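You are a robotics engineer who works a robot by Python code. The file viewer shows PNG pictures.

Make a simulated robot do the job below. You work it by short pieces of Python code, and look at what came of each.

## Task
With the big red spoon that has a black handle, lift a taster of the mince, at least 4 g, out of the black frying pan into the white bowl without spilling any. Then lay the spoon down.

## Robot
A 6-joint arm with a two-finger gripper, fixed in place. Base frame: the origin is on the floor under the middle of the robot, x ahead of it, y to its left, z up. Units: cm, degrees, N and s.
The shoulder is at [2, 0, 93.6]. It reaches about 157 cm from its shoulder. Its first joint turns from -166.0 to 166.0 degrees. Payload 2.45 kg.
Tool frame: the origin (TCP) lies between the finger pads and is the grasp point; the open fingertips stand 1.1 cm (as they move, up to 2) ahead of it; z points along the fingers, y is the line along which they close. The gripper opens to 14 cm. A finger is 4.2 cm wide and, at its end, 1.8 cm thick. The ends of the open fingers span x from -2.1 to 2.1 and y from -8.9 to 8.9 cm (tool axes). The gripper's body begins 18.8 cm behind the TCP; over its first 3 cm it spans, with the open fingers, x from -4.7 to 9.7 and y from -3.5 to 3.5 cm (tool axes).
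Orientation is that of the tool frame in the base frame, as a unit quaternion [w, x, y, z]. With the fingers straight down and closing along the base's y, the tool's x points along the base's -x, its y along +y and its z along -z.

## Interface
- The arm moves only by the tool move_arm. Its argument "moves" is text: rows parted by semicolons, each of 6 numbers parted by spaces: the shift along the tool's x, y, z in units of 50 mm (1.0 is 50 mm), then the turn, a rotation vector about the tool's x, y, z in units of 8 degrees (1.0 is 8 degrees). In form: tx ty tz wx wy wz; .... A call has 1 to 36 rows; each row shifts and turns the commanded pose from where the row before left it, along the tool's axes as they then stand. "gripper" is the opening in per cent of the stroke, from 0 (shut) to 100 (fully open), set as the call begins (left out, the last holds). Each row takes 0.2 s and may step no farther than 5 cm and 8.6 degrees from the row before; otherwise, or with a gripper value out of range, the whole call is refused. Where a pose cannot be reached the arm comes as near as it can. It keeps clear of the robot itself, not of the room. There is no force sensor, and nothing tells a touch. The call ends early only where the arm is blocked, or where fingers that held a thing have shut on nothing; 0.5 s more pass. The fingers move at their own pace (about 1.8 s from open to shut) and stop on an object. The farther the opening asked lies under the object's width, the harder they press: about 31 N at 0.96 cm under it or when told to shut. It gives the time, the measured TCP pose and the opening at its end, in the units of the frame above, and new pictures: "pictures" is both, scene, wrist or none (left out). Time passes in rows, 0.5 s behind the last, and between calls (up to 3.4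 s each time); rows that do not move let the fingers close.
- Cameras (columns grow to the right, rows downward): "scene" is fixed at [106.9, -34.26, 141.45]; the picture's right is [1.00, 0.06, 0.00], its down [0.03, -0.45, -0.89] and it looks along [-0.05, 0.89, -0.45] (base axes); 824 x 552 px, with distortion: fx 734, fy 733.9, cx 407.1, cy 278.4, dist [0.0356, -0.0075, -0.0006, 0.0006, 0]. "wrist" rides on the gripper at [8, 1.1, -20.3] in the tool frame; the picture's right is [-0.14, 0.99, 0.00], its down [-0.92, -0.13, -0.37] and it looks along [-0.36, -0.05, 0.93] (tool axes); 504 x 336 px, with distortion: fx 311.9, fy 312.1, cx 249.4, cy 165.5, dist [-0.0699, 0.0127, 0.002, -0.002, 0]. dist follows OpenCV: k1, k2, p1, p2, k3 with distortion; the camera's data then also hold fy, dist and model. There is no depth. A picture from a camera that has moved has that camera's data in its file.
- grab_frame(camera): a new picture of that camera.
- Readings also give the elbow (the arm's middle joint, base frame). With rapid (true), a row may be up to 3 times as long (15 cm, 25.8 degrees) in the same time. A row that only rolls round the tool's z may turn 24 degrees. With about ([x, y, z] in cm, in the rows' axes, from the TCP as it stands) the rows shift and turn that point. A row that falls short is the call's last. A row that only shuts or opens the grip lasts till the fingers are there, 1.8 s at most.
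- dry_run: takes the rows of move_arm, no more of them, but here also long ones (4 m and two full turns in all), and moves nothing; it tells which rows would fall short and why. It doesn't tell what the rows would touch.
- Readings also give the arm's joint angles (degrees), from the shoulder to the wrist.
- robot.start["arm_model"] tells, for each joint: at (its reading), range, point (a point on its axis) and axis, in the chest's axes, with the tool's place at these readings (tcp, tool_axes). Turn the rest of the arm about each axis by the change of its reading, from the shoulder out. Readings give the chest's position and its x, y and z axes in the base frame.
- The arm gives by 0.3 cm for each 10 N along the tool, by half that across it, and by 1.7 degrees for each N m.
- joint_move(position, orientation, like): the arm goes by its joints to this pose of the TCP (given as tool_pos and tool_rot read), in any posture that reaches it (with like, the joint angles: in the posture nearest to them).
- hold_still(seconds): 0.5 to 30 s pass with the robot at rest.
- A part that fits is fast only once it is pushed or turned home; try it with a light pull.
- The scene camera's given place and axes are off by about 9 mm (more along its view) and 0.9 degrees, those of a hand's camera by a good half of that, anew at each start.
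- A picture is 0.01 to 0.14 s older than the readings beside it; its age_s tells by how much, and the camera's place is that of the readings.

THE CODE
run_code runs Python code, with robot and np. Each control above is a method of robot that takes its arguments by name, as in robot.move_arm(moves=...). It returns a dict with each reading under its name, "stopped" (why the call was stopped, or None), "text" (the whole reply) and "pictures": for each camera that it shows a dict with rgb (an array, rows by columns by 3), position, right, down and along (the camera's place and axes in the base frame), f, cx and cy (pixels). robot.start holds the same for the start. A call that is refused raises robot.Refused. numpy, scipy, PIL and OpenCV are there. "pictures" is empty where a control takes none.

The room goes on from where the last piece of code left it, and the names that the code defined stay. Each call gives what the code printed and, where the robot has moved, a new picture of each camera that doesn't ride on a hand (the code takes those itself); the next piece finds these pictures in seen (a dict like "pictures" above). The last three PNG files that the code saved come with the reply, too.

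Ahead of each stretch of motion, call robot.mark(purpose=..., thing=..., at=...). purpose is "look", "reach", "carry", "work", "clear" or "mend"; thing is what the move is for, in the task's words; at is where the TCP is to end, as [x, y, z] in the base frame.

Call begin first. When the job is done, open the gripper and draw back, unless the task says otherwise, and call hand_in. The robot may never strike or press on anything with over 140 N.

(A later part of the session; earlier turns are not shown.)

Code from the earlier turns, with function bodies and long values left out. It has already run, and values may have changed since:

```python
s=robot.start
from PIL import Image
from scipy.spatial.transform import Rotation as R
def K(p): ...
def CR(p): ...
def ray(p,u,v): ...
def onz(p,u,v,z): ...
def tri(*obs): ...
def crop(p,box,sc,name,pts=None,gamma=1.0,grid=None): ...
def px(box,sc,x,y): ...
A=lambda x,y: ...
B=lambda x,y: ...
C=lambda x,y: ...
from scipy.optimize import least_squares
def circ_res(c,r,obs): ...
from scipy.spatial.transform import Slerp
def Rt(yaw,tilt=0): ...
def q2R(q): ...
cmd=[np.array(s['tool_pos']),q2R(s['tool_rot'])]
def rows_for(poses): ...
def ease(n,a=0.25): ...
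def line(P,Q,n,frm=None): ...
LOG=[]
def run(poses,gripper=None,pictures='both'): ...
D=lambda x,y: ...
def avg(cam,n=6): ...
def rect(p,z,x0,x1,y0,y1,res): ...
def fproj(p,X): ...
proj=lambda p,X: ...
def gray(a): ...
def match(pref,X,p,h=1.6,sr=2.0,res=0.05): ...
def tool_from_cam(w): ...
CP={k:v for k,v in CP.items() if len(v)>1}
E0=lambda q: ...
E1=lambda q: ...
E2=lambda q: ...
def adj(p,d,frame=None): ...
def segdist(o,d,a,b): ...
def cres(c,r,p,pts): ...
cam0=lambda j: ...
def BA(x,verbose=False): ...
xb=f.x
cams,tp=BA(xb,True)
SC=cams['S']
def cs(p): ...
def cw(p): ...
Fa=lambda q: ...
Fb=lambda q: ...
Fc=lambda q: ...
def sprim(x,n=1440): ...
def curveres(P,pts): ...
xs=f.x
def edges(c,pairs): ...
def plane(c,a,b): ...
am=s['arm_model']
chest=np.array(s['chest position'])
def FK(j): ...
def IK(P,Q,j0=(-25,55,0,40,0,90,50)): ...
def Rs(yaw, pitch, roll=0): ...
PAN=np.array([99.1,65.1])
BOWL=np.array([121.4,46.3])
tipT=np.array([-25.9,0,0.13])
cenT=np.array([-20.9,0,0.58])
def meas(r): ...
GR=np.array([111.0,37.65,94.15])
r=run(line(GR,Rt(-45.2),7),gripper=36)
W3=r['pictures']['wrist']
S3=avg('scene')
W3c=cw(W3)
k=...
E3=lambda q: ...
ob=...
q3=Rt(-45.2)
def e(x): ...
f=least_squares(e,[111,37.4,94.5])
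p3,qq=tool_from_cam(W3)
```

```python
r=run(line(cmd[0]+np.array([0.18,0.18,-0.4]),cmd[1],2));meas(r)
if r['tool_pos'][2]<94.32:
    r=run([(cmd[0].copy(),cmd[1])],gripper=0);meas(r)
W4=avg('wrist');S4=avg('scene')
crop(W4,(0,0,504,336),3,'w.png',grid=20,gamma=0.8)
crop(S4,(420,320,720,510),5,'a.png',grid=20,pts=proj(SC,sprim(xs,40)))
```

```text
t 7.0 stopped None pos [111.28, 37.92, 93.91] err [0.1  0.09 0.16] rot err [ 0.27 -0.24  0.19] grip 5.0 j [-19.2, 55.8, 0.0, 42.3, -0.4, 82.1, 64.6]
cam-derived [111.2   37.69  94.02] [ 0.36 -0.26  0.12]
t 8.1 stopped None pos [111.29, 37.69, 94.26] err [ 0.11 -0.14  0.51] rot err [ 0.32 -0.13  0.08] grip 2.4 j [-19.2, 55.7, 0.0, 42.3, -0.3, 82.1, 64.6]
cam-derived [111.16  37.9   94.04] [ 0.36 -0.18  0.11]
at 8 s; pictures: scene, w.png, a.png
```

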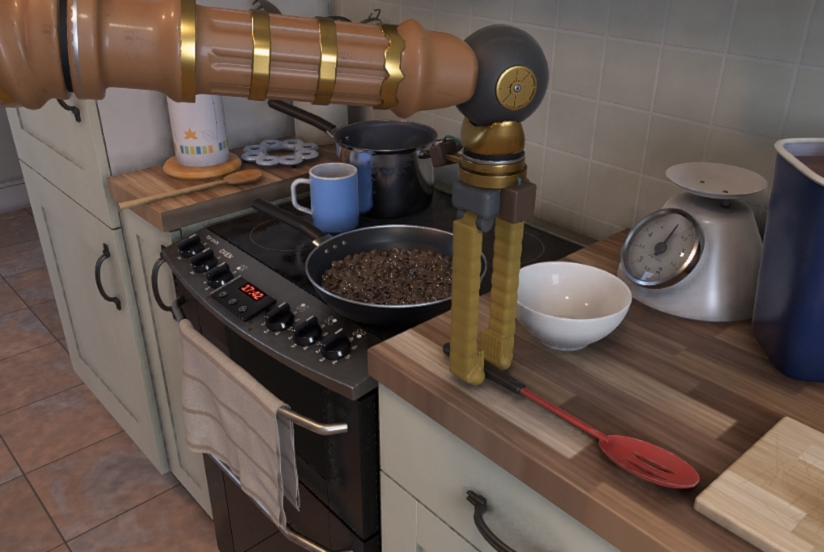

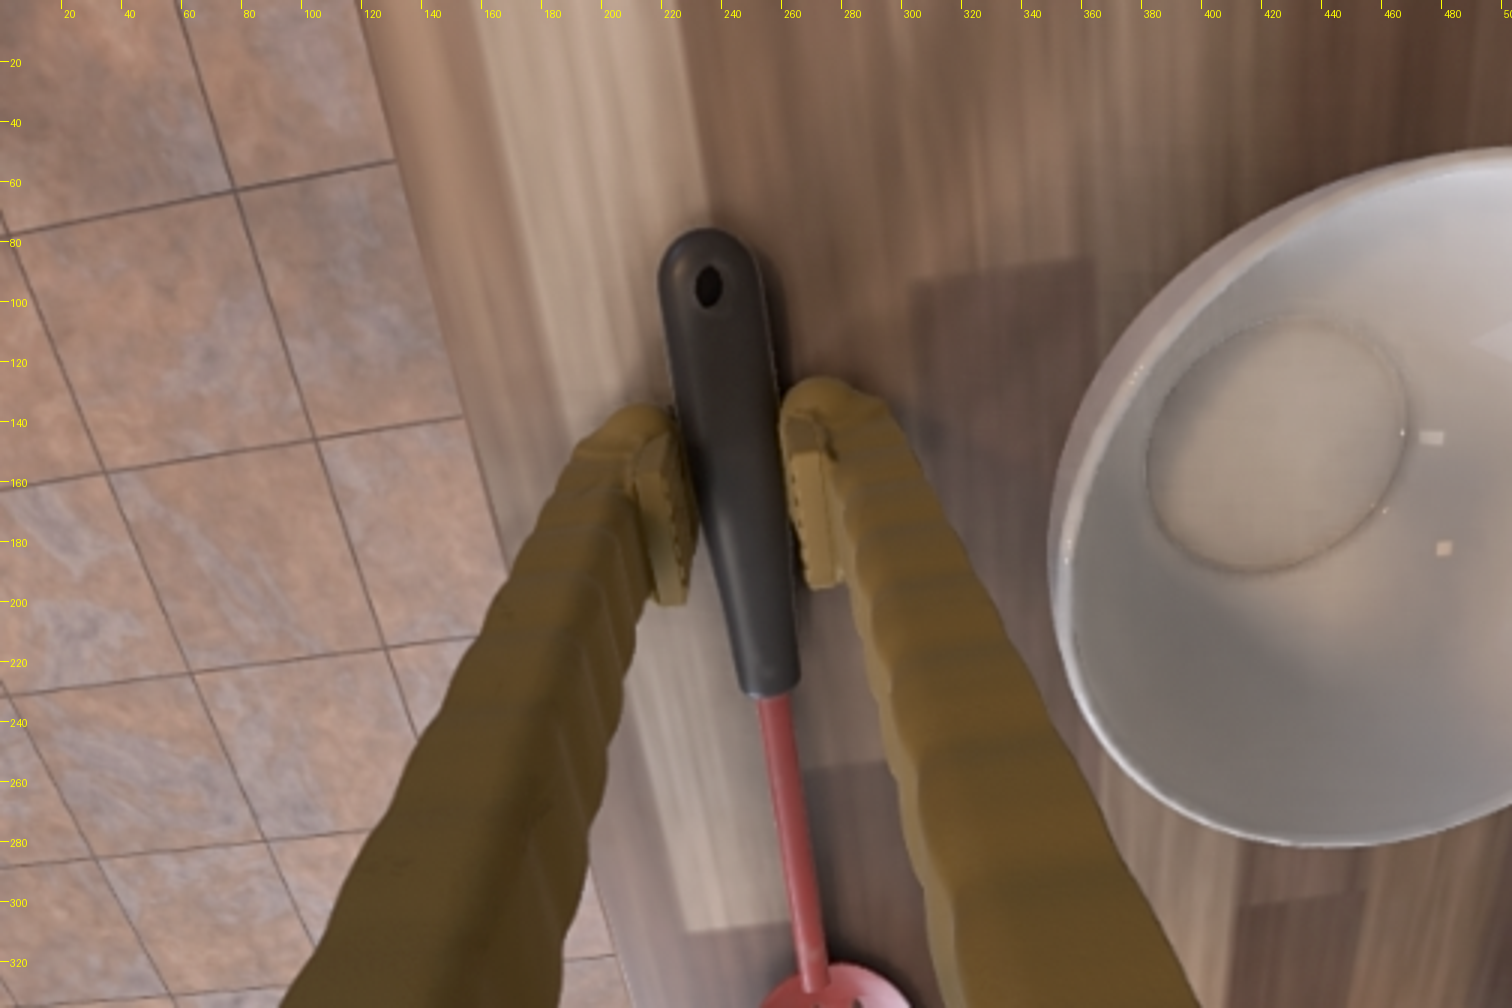

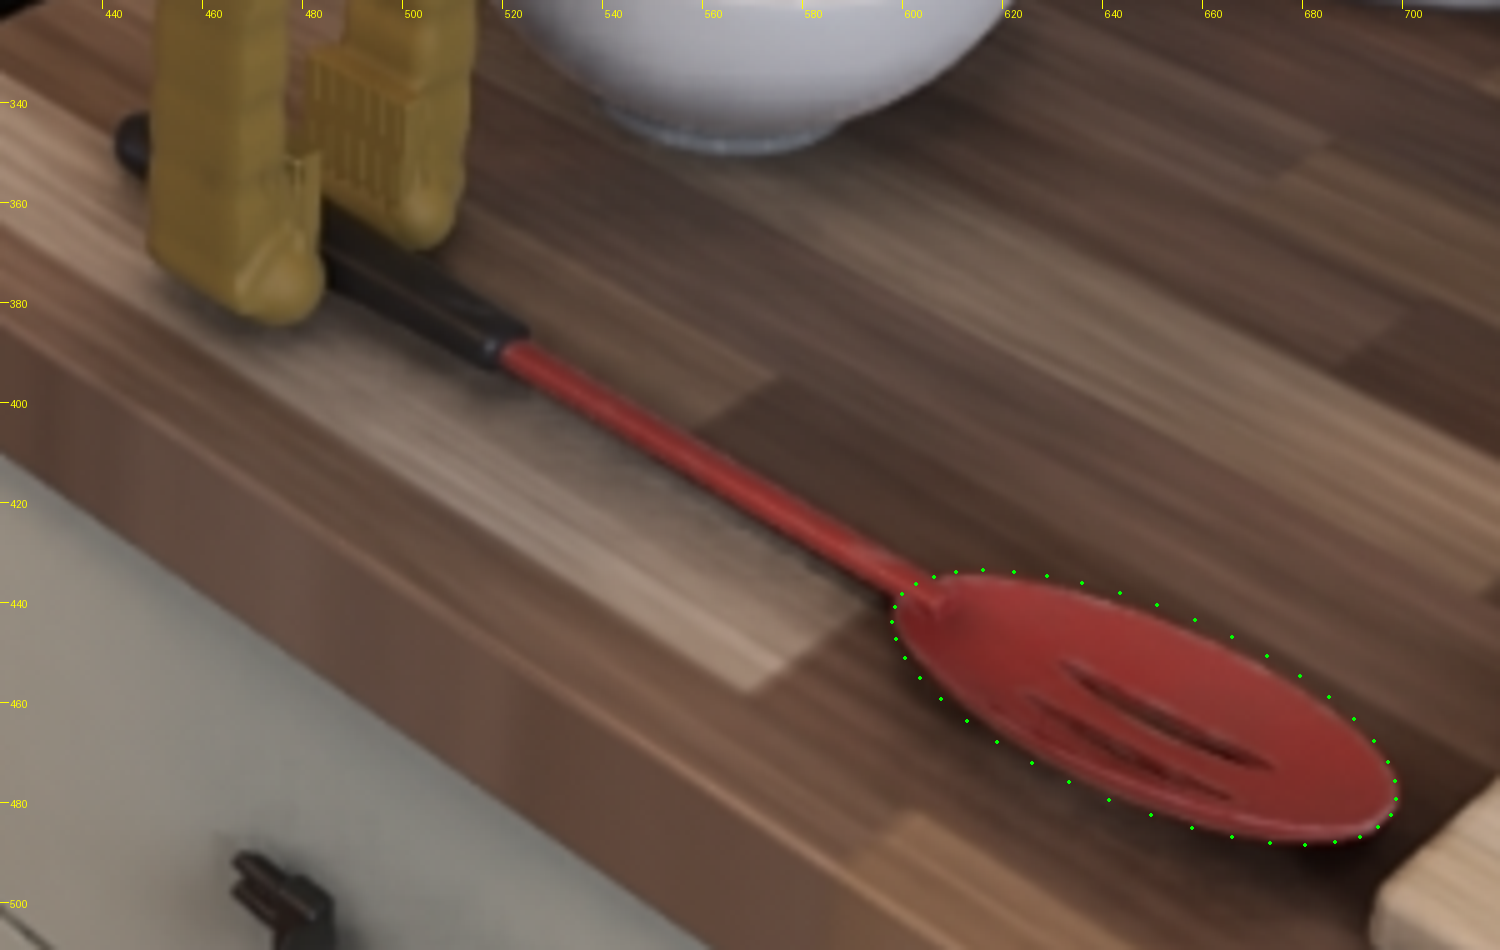

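```python
cmd[0]=cmd[0]+[0,-0.08,0.27];cmd[1]=cmd[1]*R.from_rotvec(np.radians([0.25,-0.15,0.13]))
GRASP=(cmd[0].copy(),cmd[1])
robot.mark(purpose='carry',thing='big red spoon to the black frying pan',at=[77,72,108])
p0=cmd[0].copy();u=ease(8);sl=Slerp([0,1],R.concatenate([cmd[1],Rs(-43,0,4)]))
poses=[(p0+np.array([-4*t*t,3*t*t,11*t]),sl(min(1,t*t))) for t in u]
r=run(poses);meas(r)
W5=avg('wrist');S5=avg('scene')
Image.fromarray(np.hstack([W4['rgb'][:,170:330],W5['rgb'][:,170:330]])).resize((960,1008),Image.BICUBIC).save('w.png')
```

```text
t 10.1 stopped None pos [107.25, 40.95, 104.95] err [ 0.07  0.2  -0.07] rot err [ 0.04 -0.04  0.07] grip 0.94 j [-20.7, 48.6, 0.0, 45.7, 1.8, 82.2, 63.6]
cam-derived [107.06  40.63 104.97] [ 0.2   0.05 -0.  ]
at 10 s; pictures: scene, w.png
```

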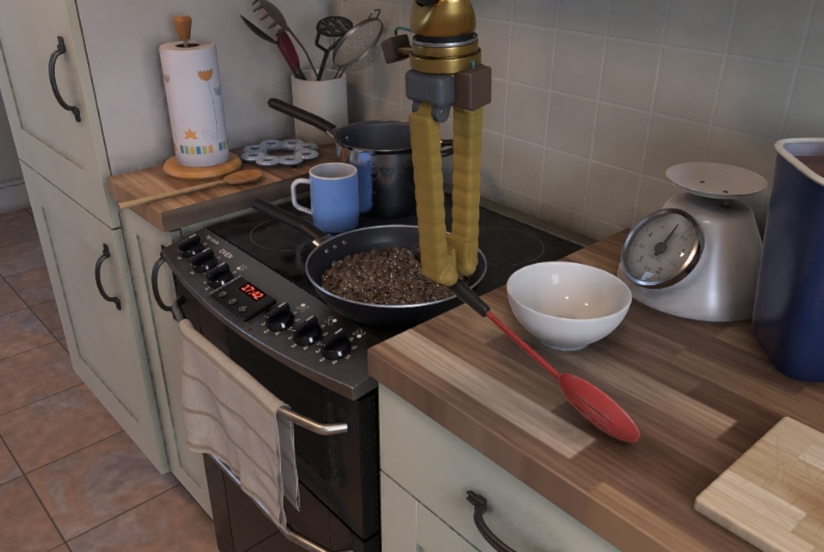

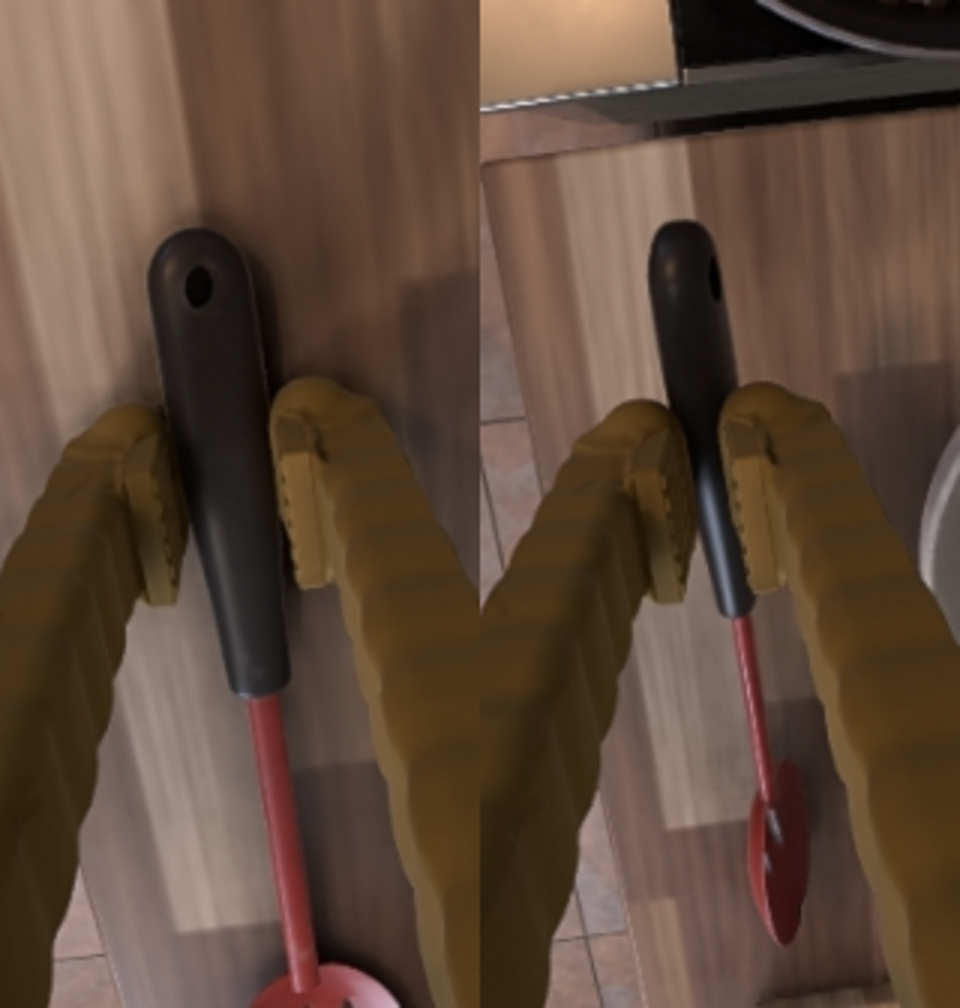

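```python
crop(S5,(400,230,660,460),5,'a.png',grid=20,gamma=0.8)
crop(W5,(230,190,300,330),8,'b.png',grid=10,gamma=0.7)
crop(W5,(195,60,295,215),7,'c.png',grid=10,gamma=0.6)
```

```text
at 10 s; pictures: a.png, b.png, c.png
```

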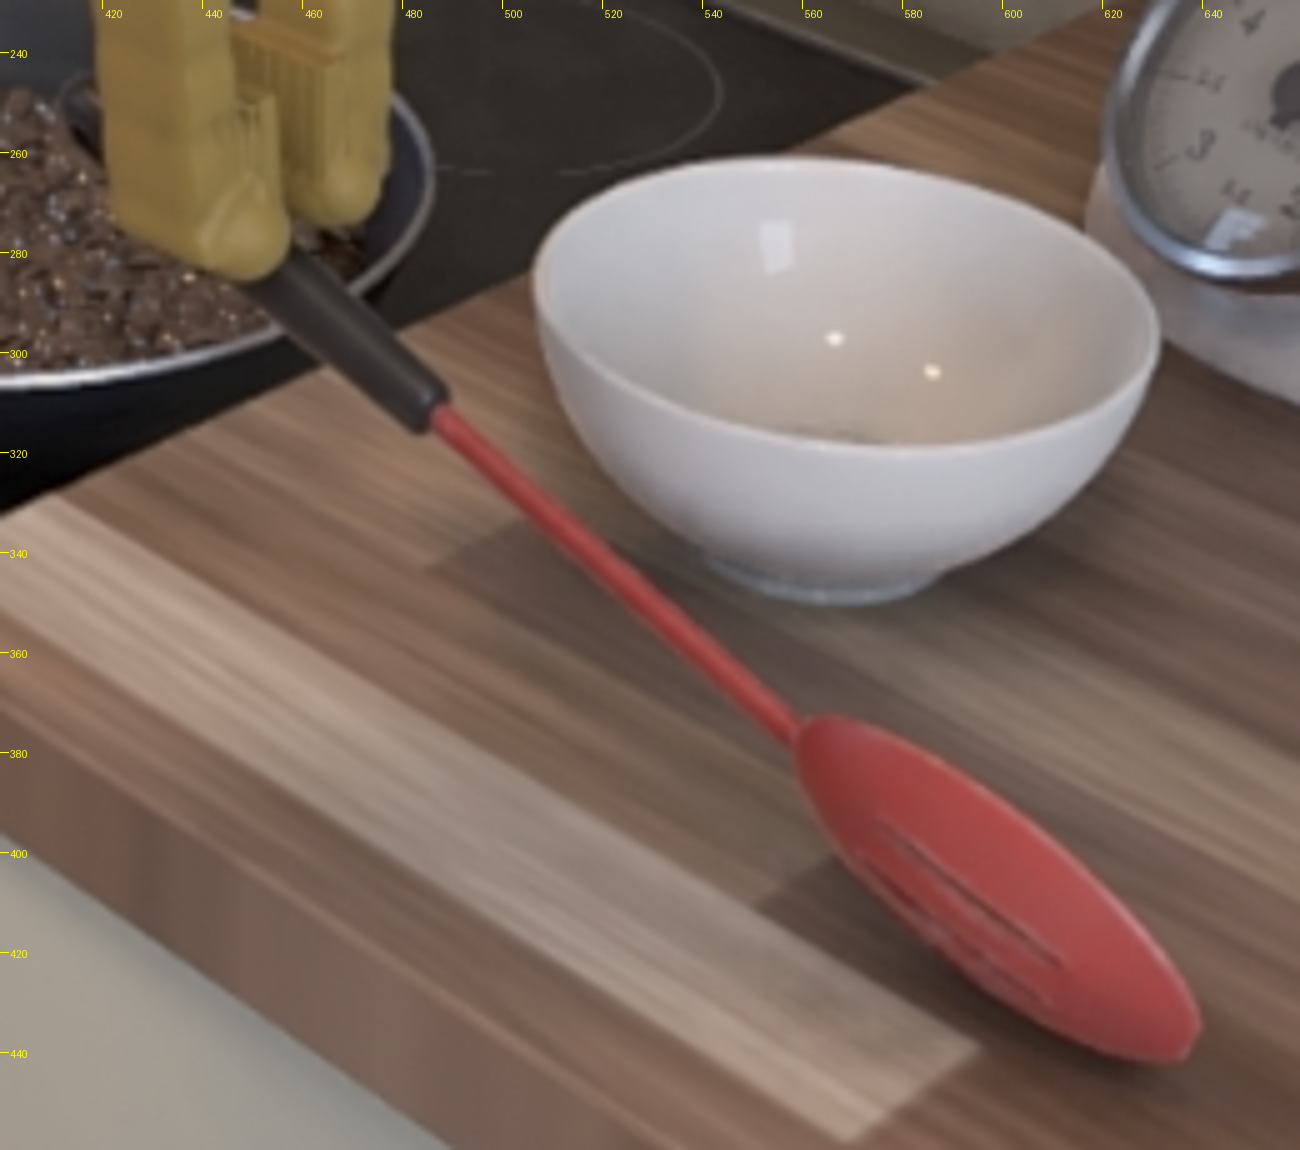

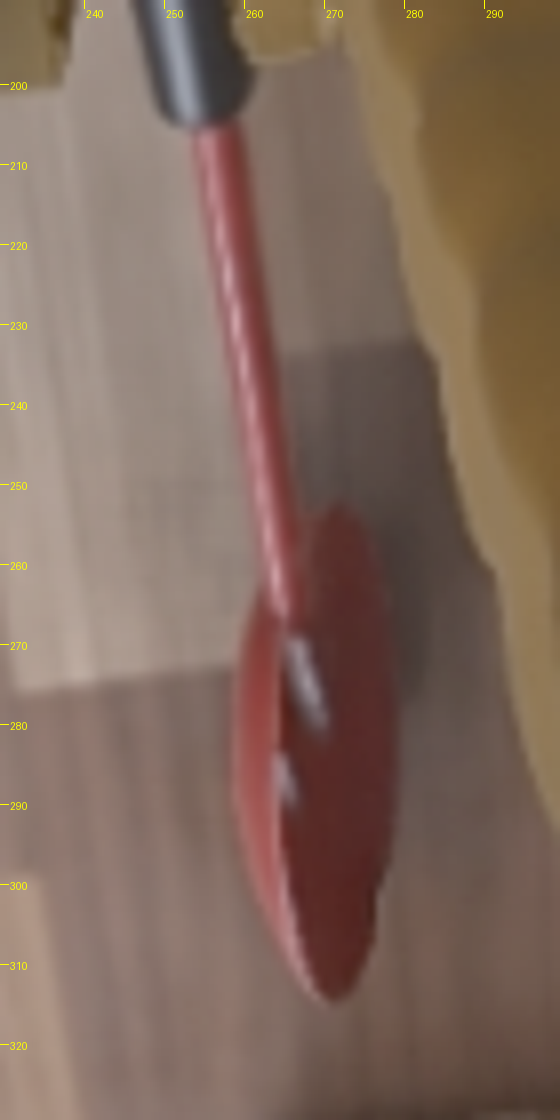

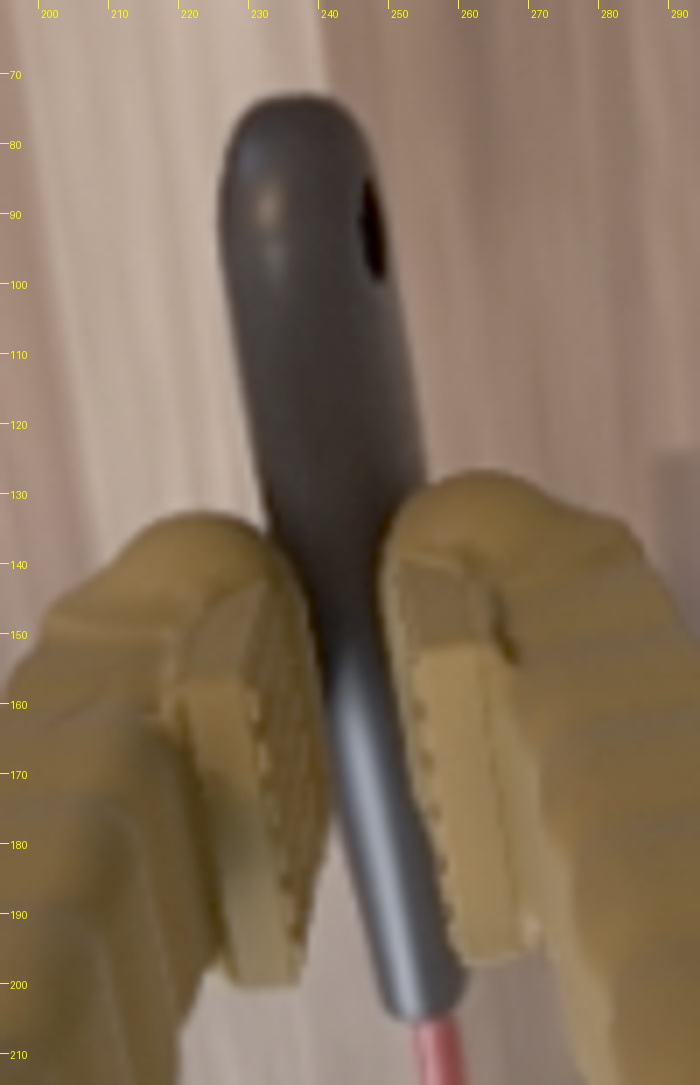

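```python
from scipy.spatial import ConvexHull
def Tf(x,L): return x[:3]+R.from_euler('ZYX',x[3:6],degrees=True).apply(L)
X_home=np.array([106.70,41.98,92.60,-45.1,-1.8,-4.9])
Rh=R.from_euler('ZYX',X_home[3:],degrees=True)
print('bowl centre',Rh.inv().apply(xs[:3]-X_home[:3]),'hole',Rh.inv().apply(np.array([107.61,41.05,93.6])-X_home[:3]))
bc=Rh.inv().apply(xs[:3]-X_home[:3]);bc[1]=0
th=np.linspace(0,2*np.pi,72,endpoint=False)
def bowlpts(depth=1.45,a=5.02,b=3.29,pit=-3.3):
    L=np.vstack([np.c_[a*k*np.cos(th),b*k*np.sin(th),np.full(72,-depth*(1-k*k)-(.1 if k<1 else 0))] for k in (1,.98,.9,.8,.7,.6,.5,.4,.3,.2,.1)])
    return bc+R.from_euler('y',pit,degrees=True).apply(L)
BP=bowlpts()
prof=[(0.02,.15),(0.15,.5),(0.5,.88),(1.2,1.15),(2.5,1.24),(4.6,1.27),(6.3,1.22),(8.1,1.1),(10,.95),(11.9,.81),(12.2,.78)]
def handlepts(k=.62): return np.vstack([np.c_[np.full(72,x),w*np.cos(th),k*w*np.sin(th)] for x,w in prof])
def hullres(P,pts):
    E=ConvexHull(P).equations; return (np.array(pts)@E[:,:2].T+E[:,2]).max(1)
def hullpts(P): return P[ConvexHull(P).vertices]
Ga=lambda q:px((400,230),5,*q);Gb=lambda q:px((230,190),8,*q);Gc=lambda q:px((195,60),7,*q)
b_s=[Ga(q) for q in [(830,715),(900,738),(1000,805),(1100,890),(1170,965),(1200,1025),(1180,1060),(1120,1055),(1040,1018),(950,950),(870,878),(815,810),(796,760)]]
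b_w=[Gb(q) for q in [(340,502),(378,550),(398,680),(395,810),(360,985),(332,1003),(300,980),(255,890),(233,760),(243,645)]]
h_s=[Ga(q) for q in [(59,100),(75,73),(80,145),(290,335),(350,382),(418,435),(340,280),(400,340),(448,395)]]
h_w=[Gc(q) for q in [(300,94),(245,113),(219,200),(235,360),(262,510),(355,118),(385,220),(410,360),(427,470),(382,995),(466,985),(410,1021)]]
W5c=cw(W5)
def e(x):
    Bp=Tf(x,BP);Hp=Tf(x,handlepts(x[6]))
    return np.r_[hullres(proj(SC,Bp),b_s),hullres(proj(W5c,Bp),b_w),hullres(proj(SC,Hp),h_s),hullres(proj(W5c,Hp),h_w)]
f=least_squares(e,[103,44.5,103.5,-43,12,-70,.62],diff_step=1e-4);X5=f.x;print(X5,f.fun)
print('lowest',Tf(X5,BP)[:,2].min())
pt,qt=tool_from_cam(W5)
for u_ in (0,4,6,8,12,27.5): print(u_,qt.inv().apply(Tf(X5,[u_,0,0])-pt))
print((qt*Rt(0).inv()).inv().__mul__(R.from_euler('ZYX',X5[3:6],degrees=True)).as_euler('ZYX',degrees=True))
crop(S5,(400,230,660,460),5,'a.png',gamma=0.8,pts=np.vstack([hullpts(proj(SC,Tf(X5,BP))),hullpts(proj(SC,Tf(X5,handlepts(X5[6]))))]))
```

```text
bowl centre [27.71  0.05  0.06] hole [ 1.33 -0.09  0.95]
[102.66  44.93 104.6  -41.32  19.24 -67.81   0.65] [ 0.22  0.65 -0.15 -0.29  0.12 -0.42 -0.21  0.69 -0.16 -2.15 -1.21  0.19
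 -0.81 -0.13 -0.06 -0.21 -0.47 -0.1  -1.01 -0.53  0.08 -0.17  0.55  0.02
  0.77 -0.35  0.89  0.99  1.09  0.15 -0.14 -0.96 -1.38 -0.51 -0.45 -0.42
 -0.    1.13  0.09 -0.11 -0.25  1.45 -1.22 -0.49]
lowest 92.22118904446778
0 [6.14 0.12 0.39]
4 [2.37 0.15 1.71]
6 [0.48 0.16 2.37]
8 [-1.41  0.17  3.03]
12 [-5.19  0.19  4.35]
27.5 [-19.82   0.28   9.46]
[  0.35  19.25 -71.83]
at 10 s; pictures: a.png
```

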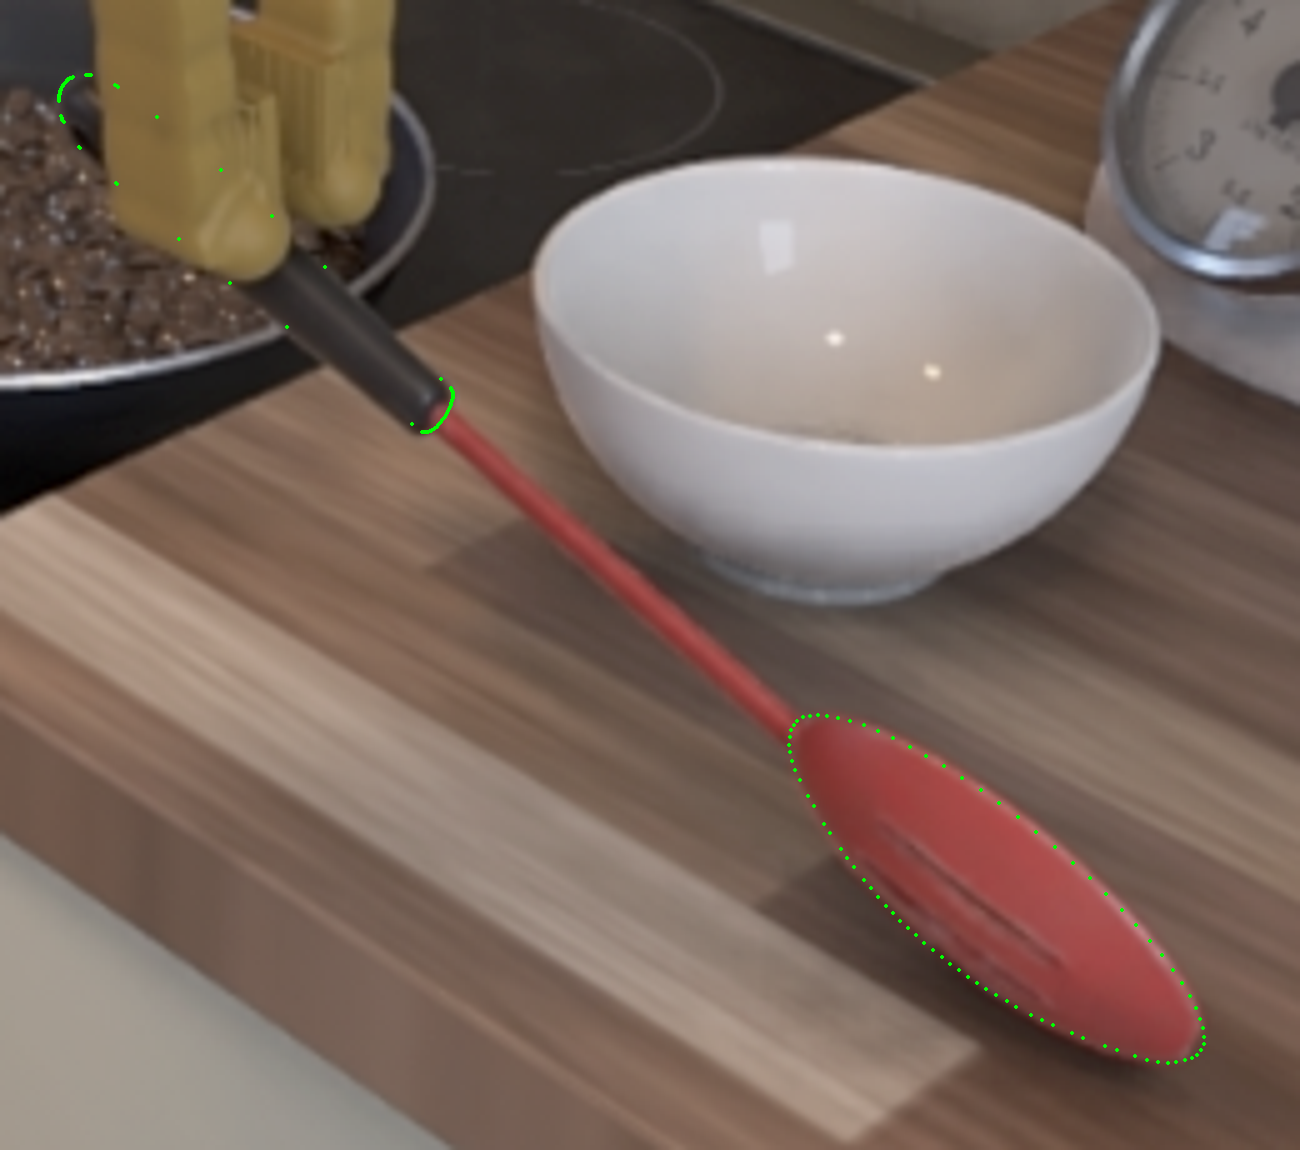

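```python
HP=handlepts(.65)
R5=R.from_euler('ZYX',X5[3:6],degrees=True)
def rel(pose,Xp,Rp): return pose[1].inv().apply(Xp-pose[0]),pose[1].inv()*Rp
SPT=rel(cmd,X5[:3],R5)
def tool_for(Xp,Rp):
    q=Rp*SPT[1].inv(); return Xp-q.apply(SPT[0]),q
c5=Tf(X5,bc)
def swing(pitch,roll):
    Rp=R.from_euler('ZYX',[X5[3],pitch,roll],degrees=True)
    # bowl edge rolls on the counter
    dr=(Rp*R5.inv()).as_rotvec(); c=c5+np.cross(dr,[0,0,3.2])
    o=c-Rp.apply(bc); o[2]+=92.2-(o+Rp.apply(BP))[:,2].min(); return o,Rp
from scipy.optimize import brentq
pe=brentq(lambda p:(lambda o,Rp:(o+Rp.apply(HP))[:,2].min()-92.15)(*swing(p,-76)),-10,10);print(pe)
poses=[tool_for(*swing(X5[4]+(pe-X5[4])*t,X5[5]+(-76-X5[5])*t)) for t in ease(10,.35)]
P,Q=poses[-1];print(P,(Q*Rt(0).inv()).as_euler('ZYX',degrees=True),IK(P,Q))
print('tips',[(P+Q.apply([x,y,1.1]))[2]-.9 for x in(1.2,-1.2) for y in(-1.37,1.37)])
robot.mark(purpose='mend',thing='big red spoon with a black handle',at=P.tolist())
r=run(poses);meas(r)
W6=avg('wrist');S6=avg('scene')
o6,R6=swing(pe,-76)
crop(S6,(360,270,660,480),5,'a.png',gamma=0.8,grid=20,pts=np.vstack([hullpts(proj(SC,o6+R6.apply(BP))),hullpts(proj(SC,o6+R6.apply(HP)))]))
Image.fromarray(np.hstack([W5['rgb'][:,170:330],W6['rgb'][:,170:330]])).resize((960,1008),Image.BICUBIC).save('w.png')
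```

```text
-4.597553290055195
[105.1   43.65  96.05] [-40.2  -23.87  -4.19] (array([-29.61,  47.68,   0.  ,  59.94, -25.48,  69.92,  79.05]), np.float64(1.9895196601282805e-13))
tips [np.float64(93.75404271369072), np.float64(93.57114582738797), np.float64(94.72541918194767), np.float64(94.54252229564491)]
t 11.9 stopped stopped in row 8: the held thing left the tool; the commanded pose is now the measured one pos [105.37, 43.42, 97.42] err [ 0.27 -0.23  1.37] rot err [-0.97  3.65  0.55] grip 0.0 j [-28.4, 47.5, 0.0, 57.8, -21.2, 71.3, 76.1]
cam-derived [105.28  43.31  97.48] [-0.82  3.71  0.52]
at 12 s; pictures: scene, a.png, w.png
```

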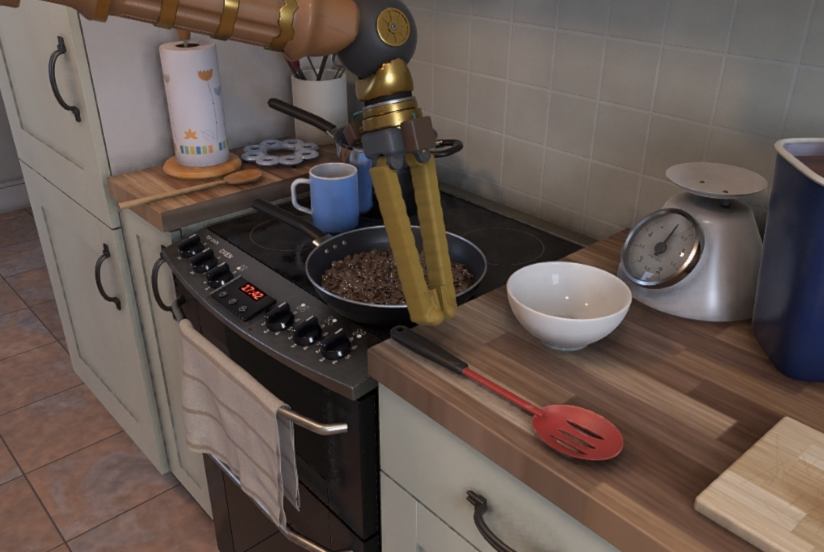

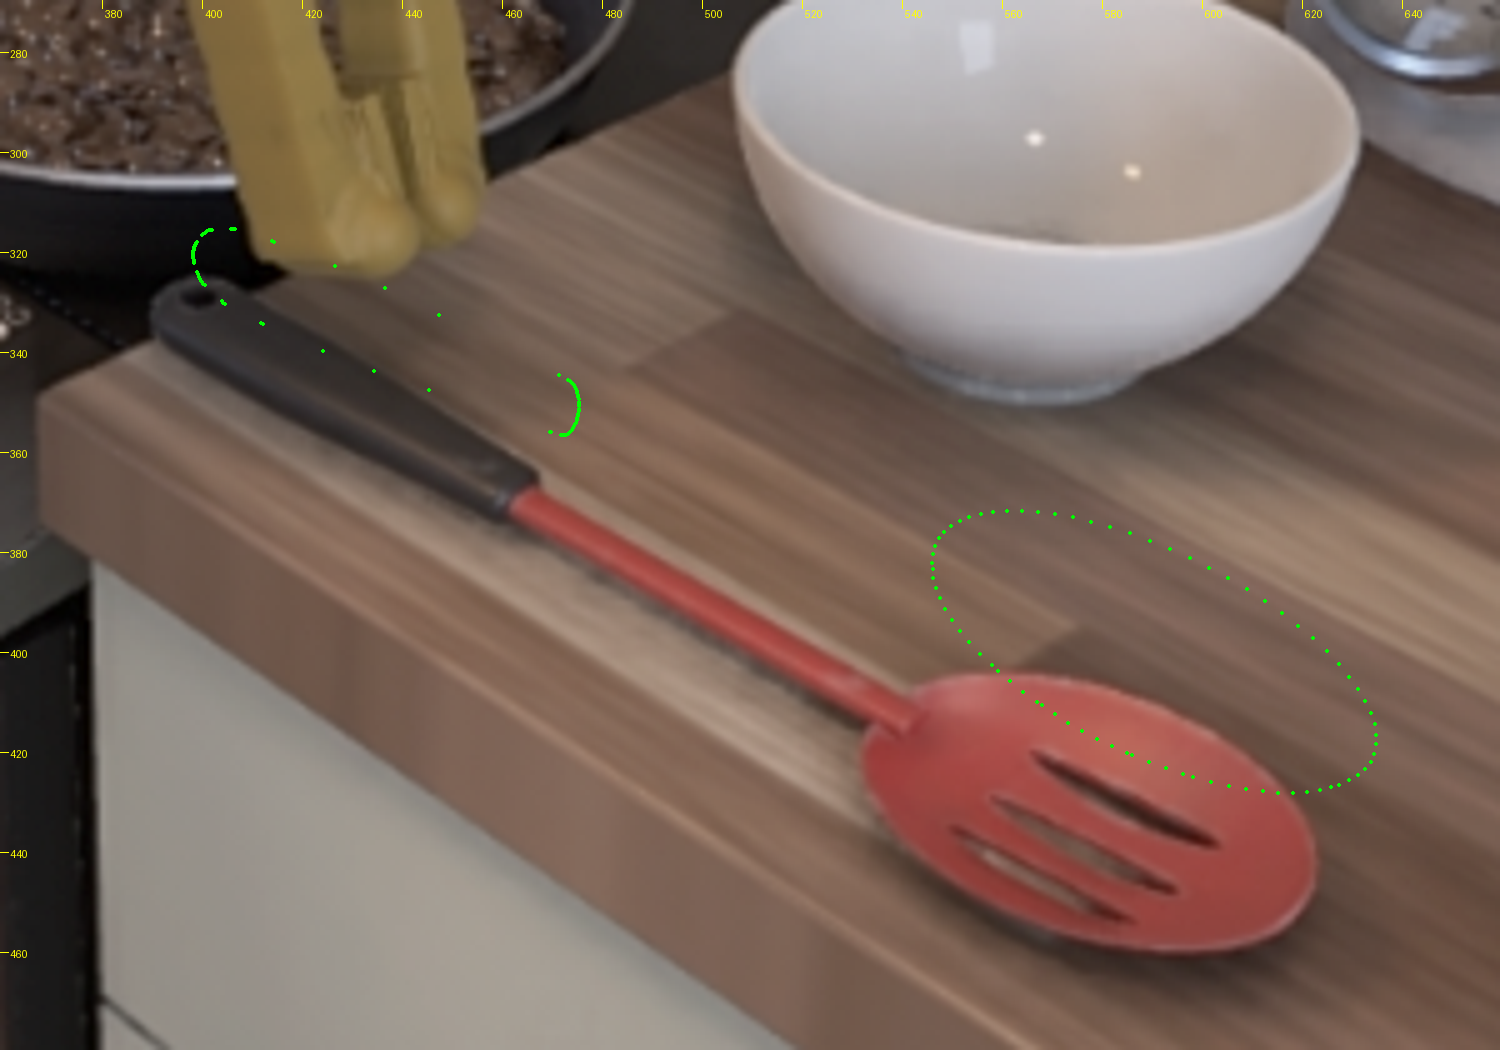

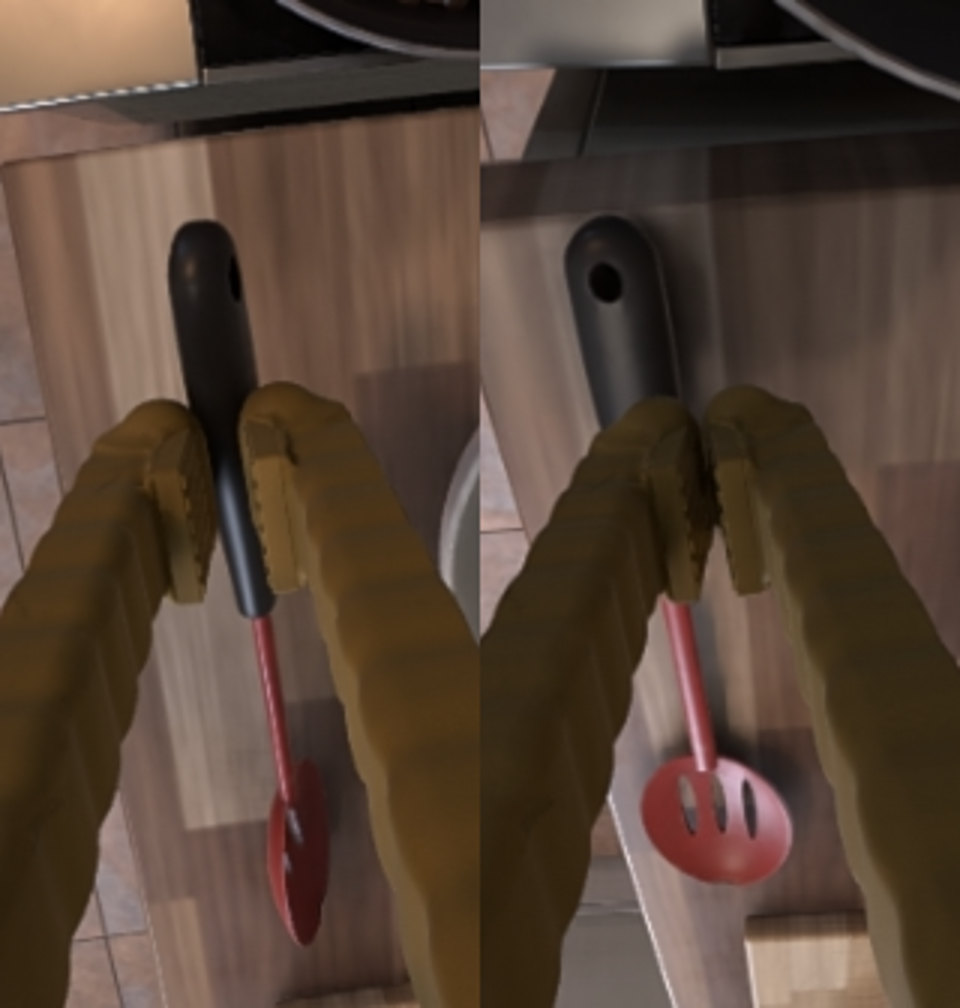

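```python
cmd[0],cmd[1]=meas(r)
W7=avg('wrist');S7=avg('scene');print(W6['position'],W7['position'])
crop(S7,(360,300,640,480),5,'a.png',gamma=0.7,grid=20)
crop(W7,(150,40,330,310),5,'b.png',gamma=0.7,grid=20)
```

```text
cam-derived [105.28  43.31  97.48] [-0.82  3.71  0.52]
[ 95.72  54.55 113.69] [ 95.72  54.55 113.69]
at 12 s; pictures: a.png, b.png
```

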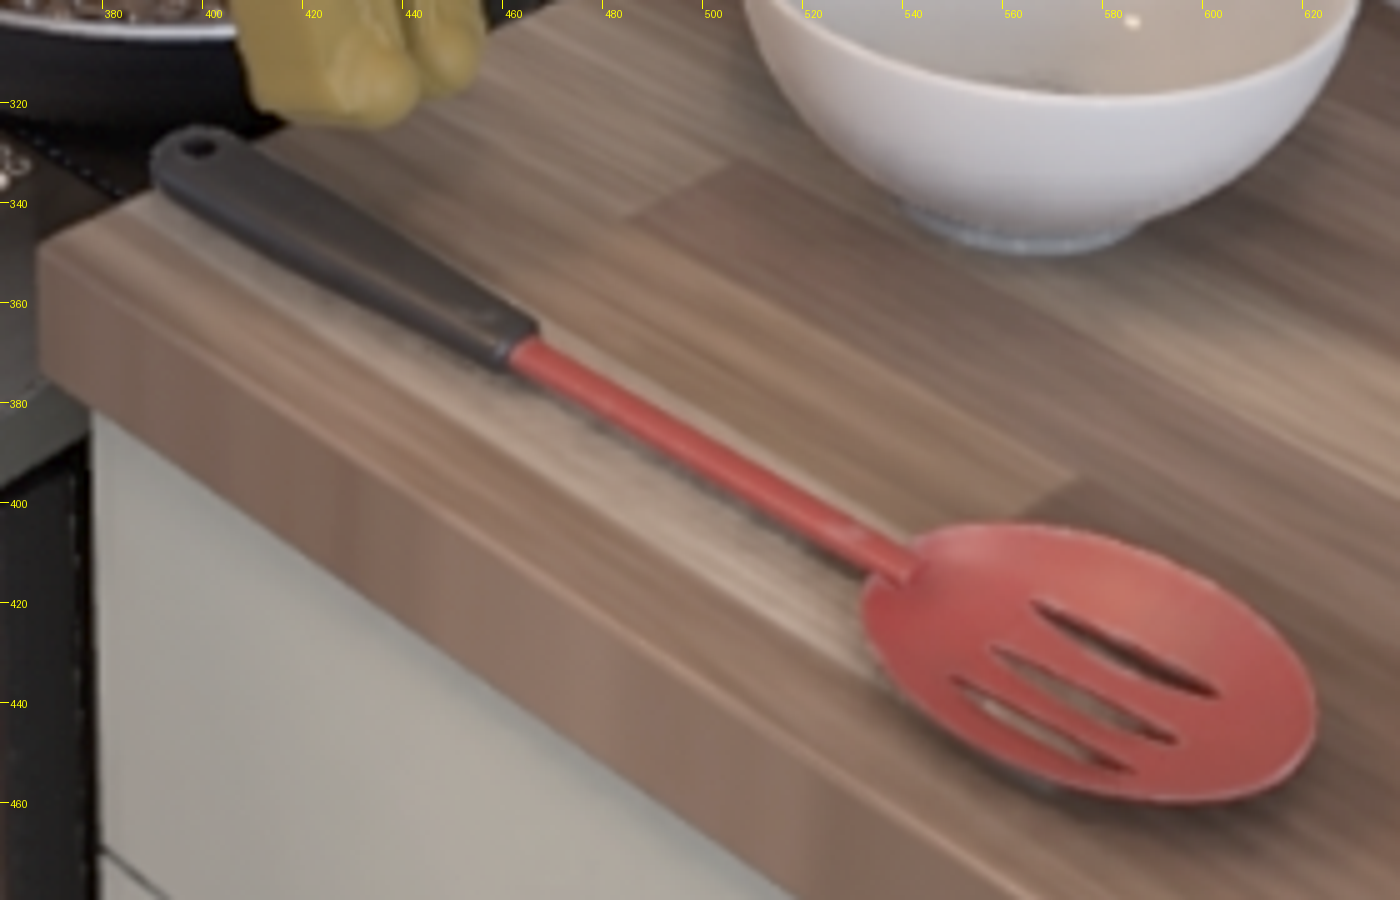

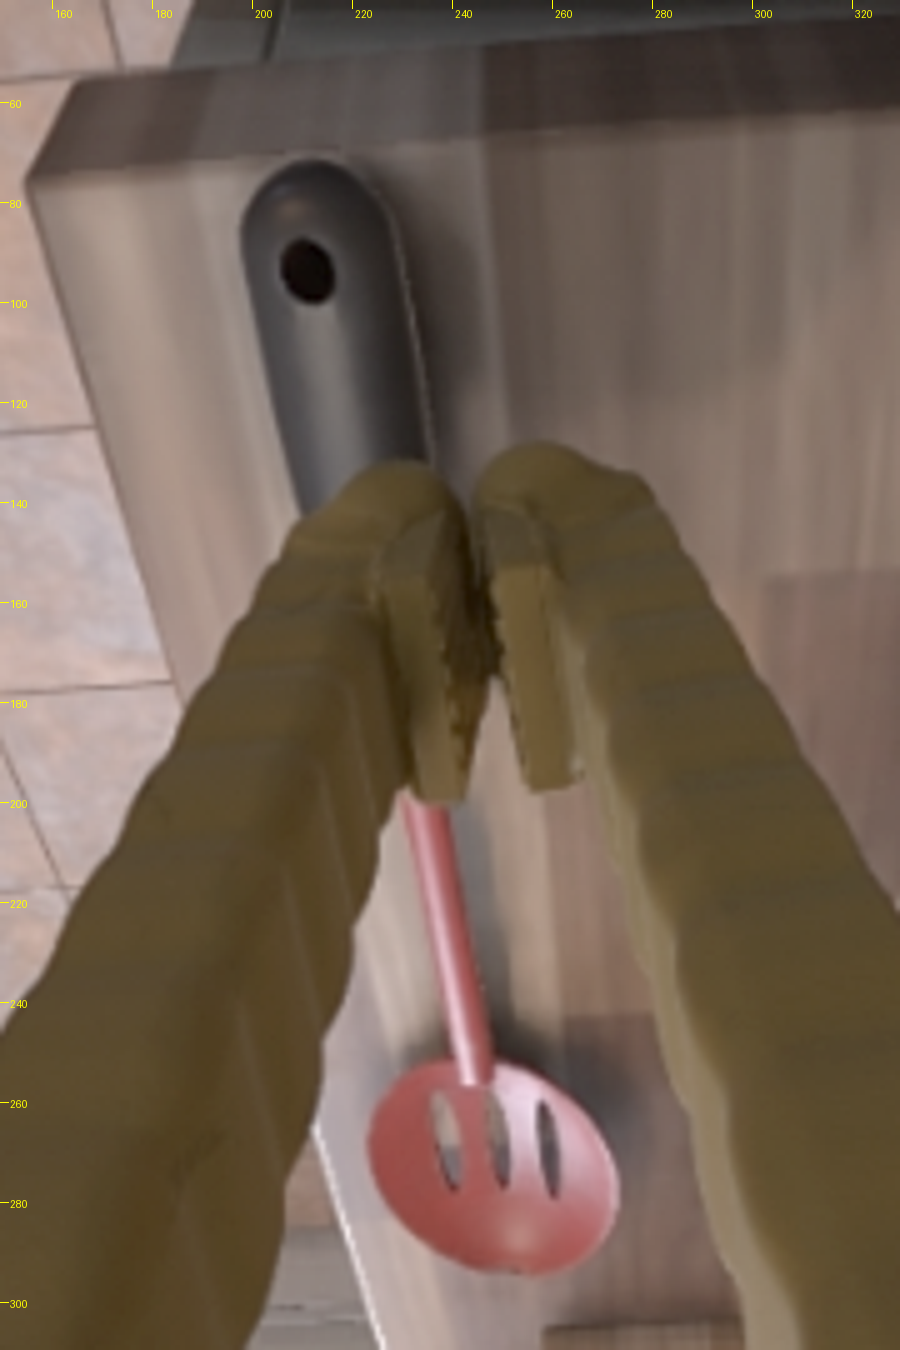

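```python
Ha=lambda q:px((360,300),5,*q);Hb=lambda q:px((150,40),5,*q)
b_s7=[Ha(q) for q in [(930,532),(1010,523),(1110,538),(1210,580),(1290,645),(1317,710),(1290,770),(1220,798),(1150,801),(1060,785),(970,742),(895,682),(861,610)]]
b_w7=[Hb(q) for q in [(440,1062),(390,1095),(368,1150),(385,1215),(445,1262),(550,1273),(600,1245),(619,1195),(603,1130),(560,1082),(515,1061)]]
h_s7=[Ha(q) for q in [(150,165),(165,138),(205,126),(245,139),(340,198),(440,260),(535,322),(495,368),(400,325),(290,270),(190,213),(160,192)]]
h_w7=[Hb(q) for q in [(312,159),(265,180),(240,240),(262,370),(295,500),(365,177),(397,230),(420,340),(436,440)]]
W7c=cw(W7)
def e(x):
    Bp=Tf(x,BP);Hp=Tf(x,handlepts(x[6]))
    return np.r_[hullres(proj(SC,Bp),b_s7),hullres(proj(W7c,Bp),b_w7),hullres(proj(SC,Hp),h_s7),hullres(proj(W7c,Hp),h_w7)]
f=least_squares(e,[100,45.5,92.8,-45,-2,14,.62],diff_step=1e-4);X7=f.x;print(X7,f.fun)
print('lowest',Tf(X7,BP)[:,2].min(),Tf(X7,handlepts(X7[6]))[:,2].min())
for u_ in (0,4,6,8,10,12,27.7): print(u_,Tf(X7,[u_,0,0]))
print('corner',tri((SC,*Ha((38,248))),(W7c,*Hb((26,182)))), 'edge',onz(W7c,*Hb((890,108)),92.1),'hole',tri((SC,*Ha((200,148))),(W7c,*Hb((308,271)))))
crop(S7,(380,315,480,385),14,'a.png',gamma=0.5,grid=10)
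crop(W3,(215,65,280,235),7,'b.png',gamma=0.5,grid=10)
```

```text
[100.25  45.34  92.88 -44.01  -1.47   7.62   0.77] [-0.03  0.24  0.67  0.68  0.45 -0.53 -0.41 -0.25  0.17  0.66  0.04  0.08
 -0.34 -0.65 -0.99 -0.19  1.08  0.17 -0.94 -0.57 -0.39  0.26  0.65  0.39
  1.28  0.88  0.8   0.41 -1.32 -1.12 -0.94  0.23  0.32 -0.07  0.27  1.15
 -1.14 -0.98  0.09  0.06 -0.42 -0.12  0.47  0.52  0.63]
lowest 92.05490784537241 91.98411000571505
0 [100.25  45.34  92.88]
4 [103.12  42.56  92.98]
6 [104.56  41.17  93.04]
8 [106.    39.78  93.09]
10 [107.44  38.39  93.14]
12 [108.87  37.    93.19]
27.7 [120.16  26.1   93.59]
corner (array([97.38, 41.94, 92.04]), [0.09, 0.09]) edge [106.49  51.17  92.1 ] hole (array([101.16,  44.25,  93.63]), [0.05, 0.05])
at 12 s; pictures: a.png, b.png
```

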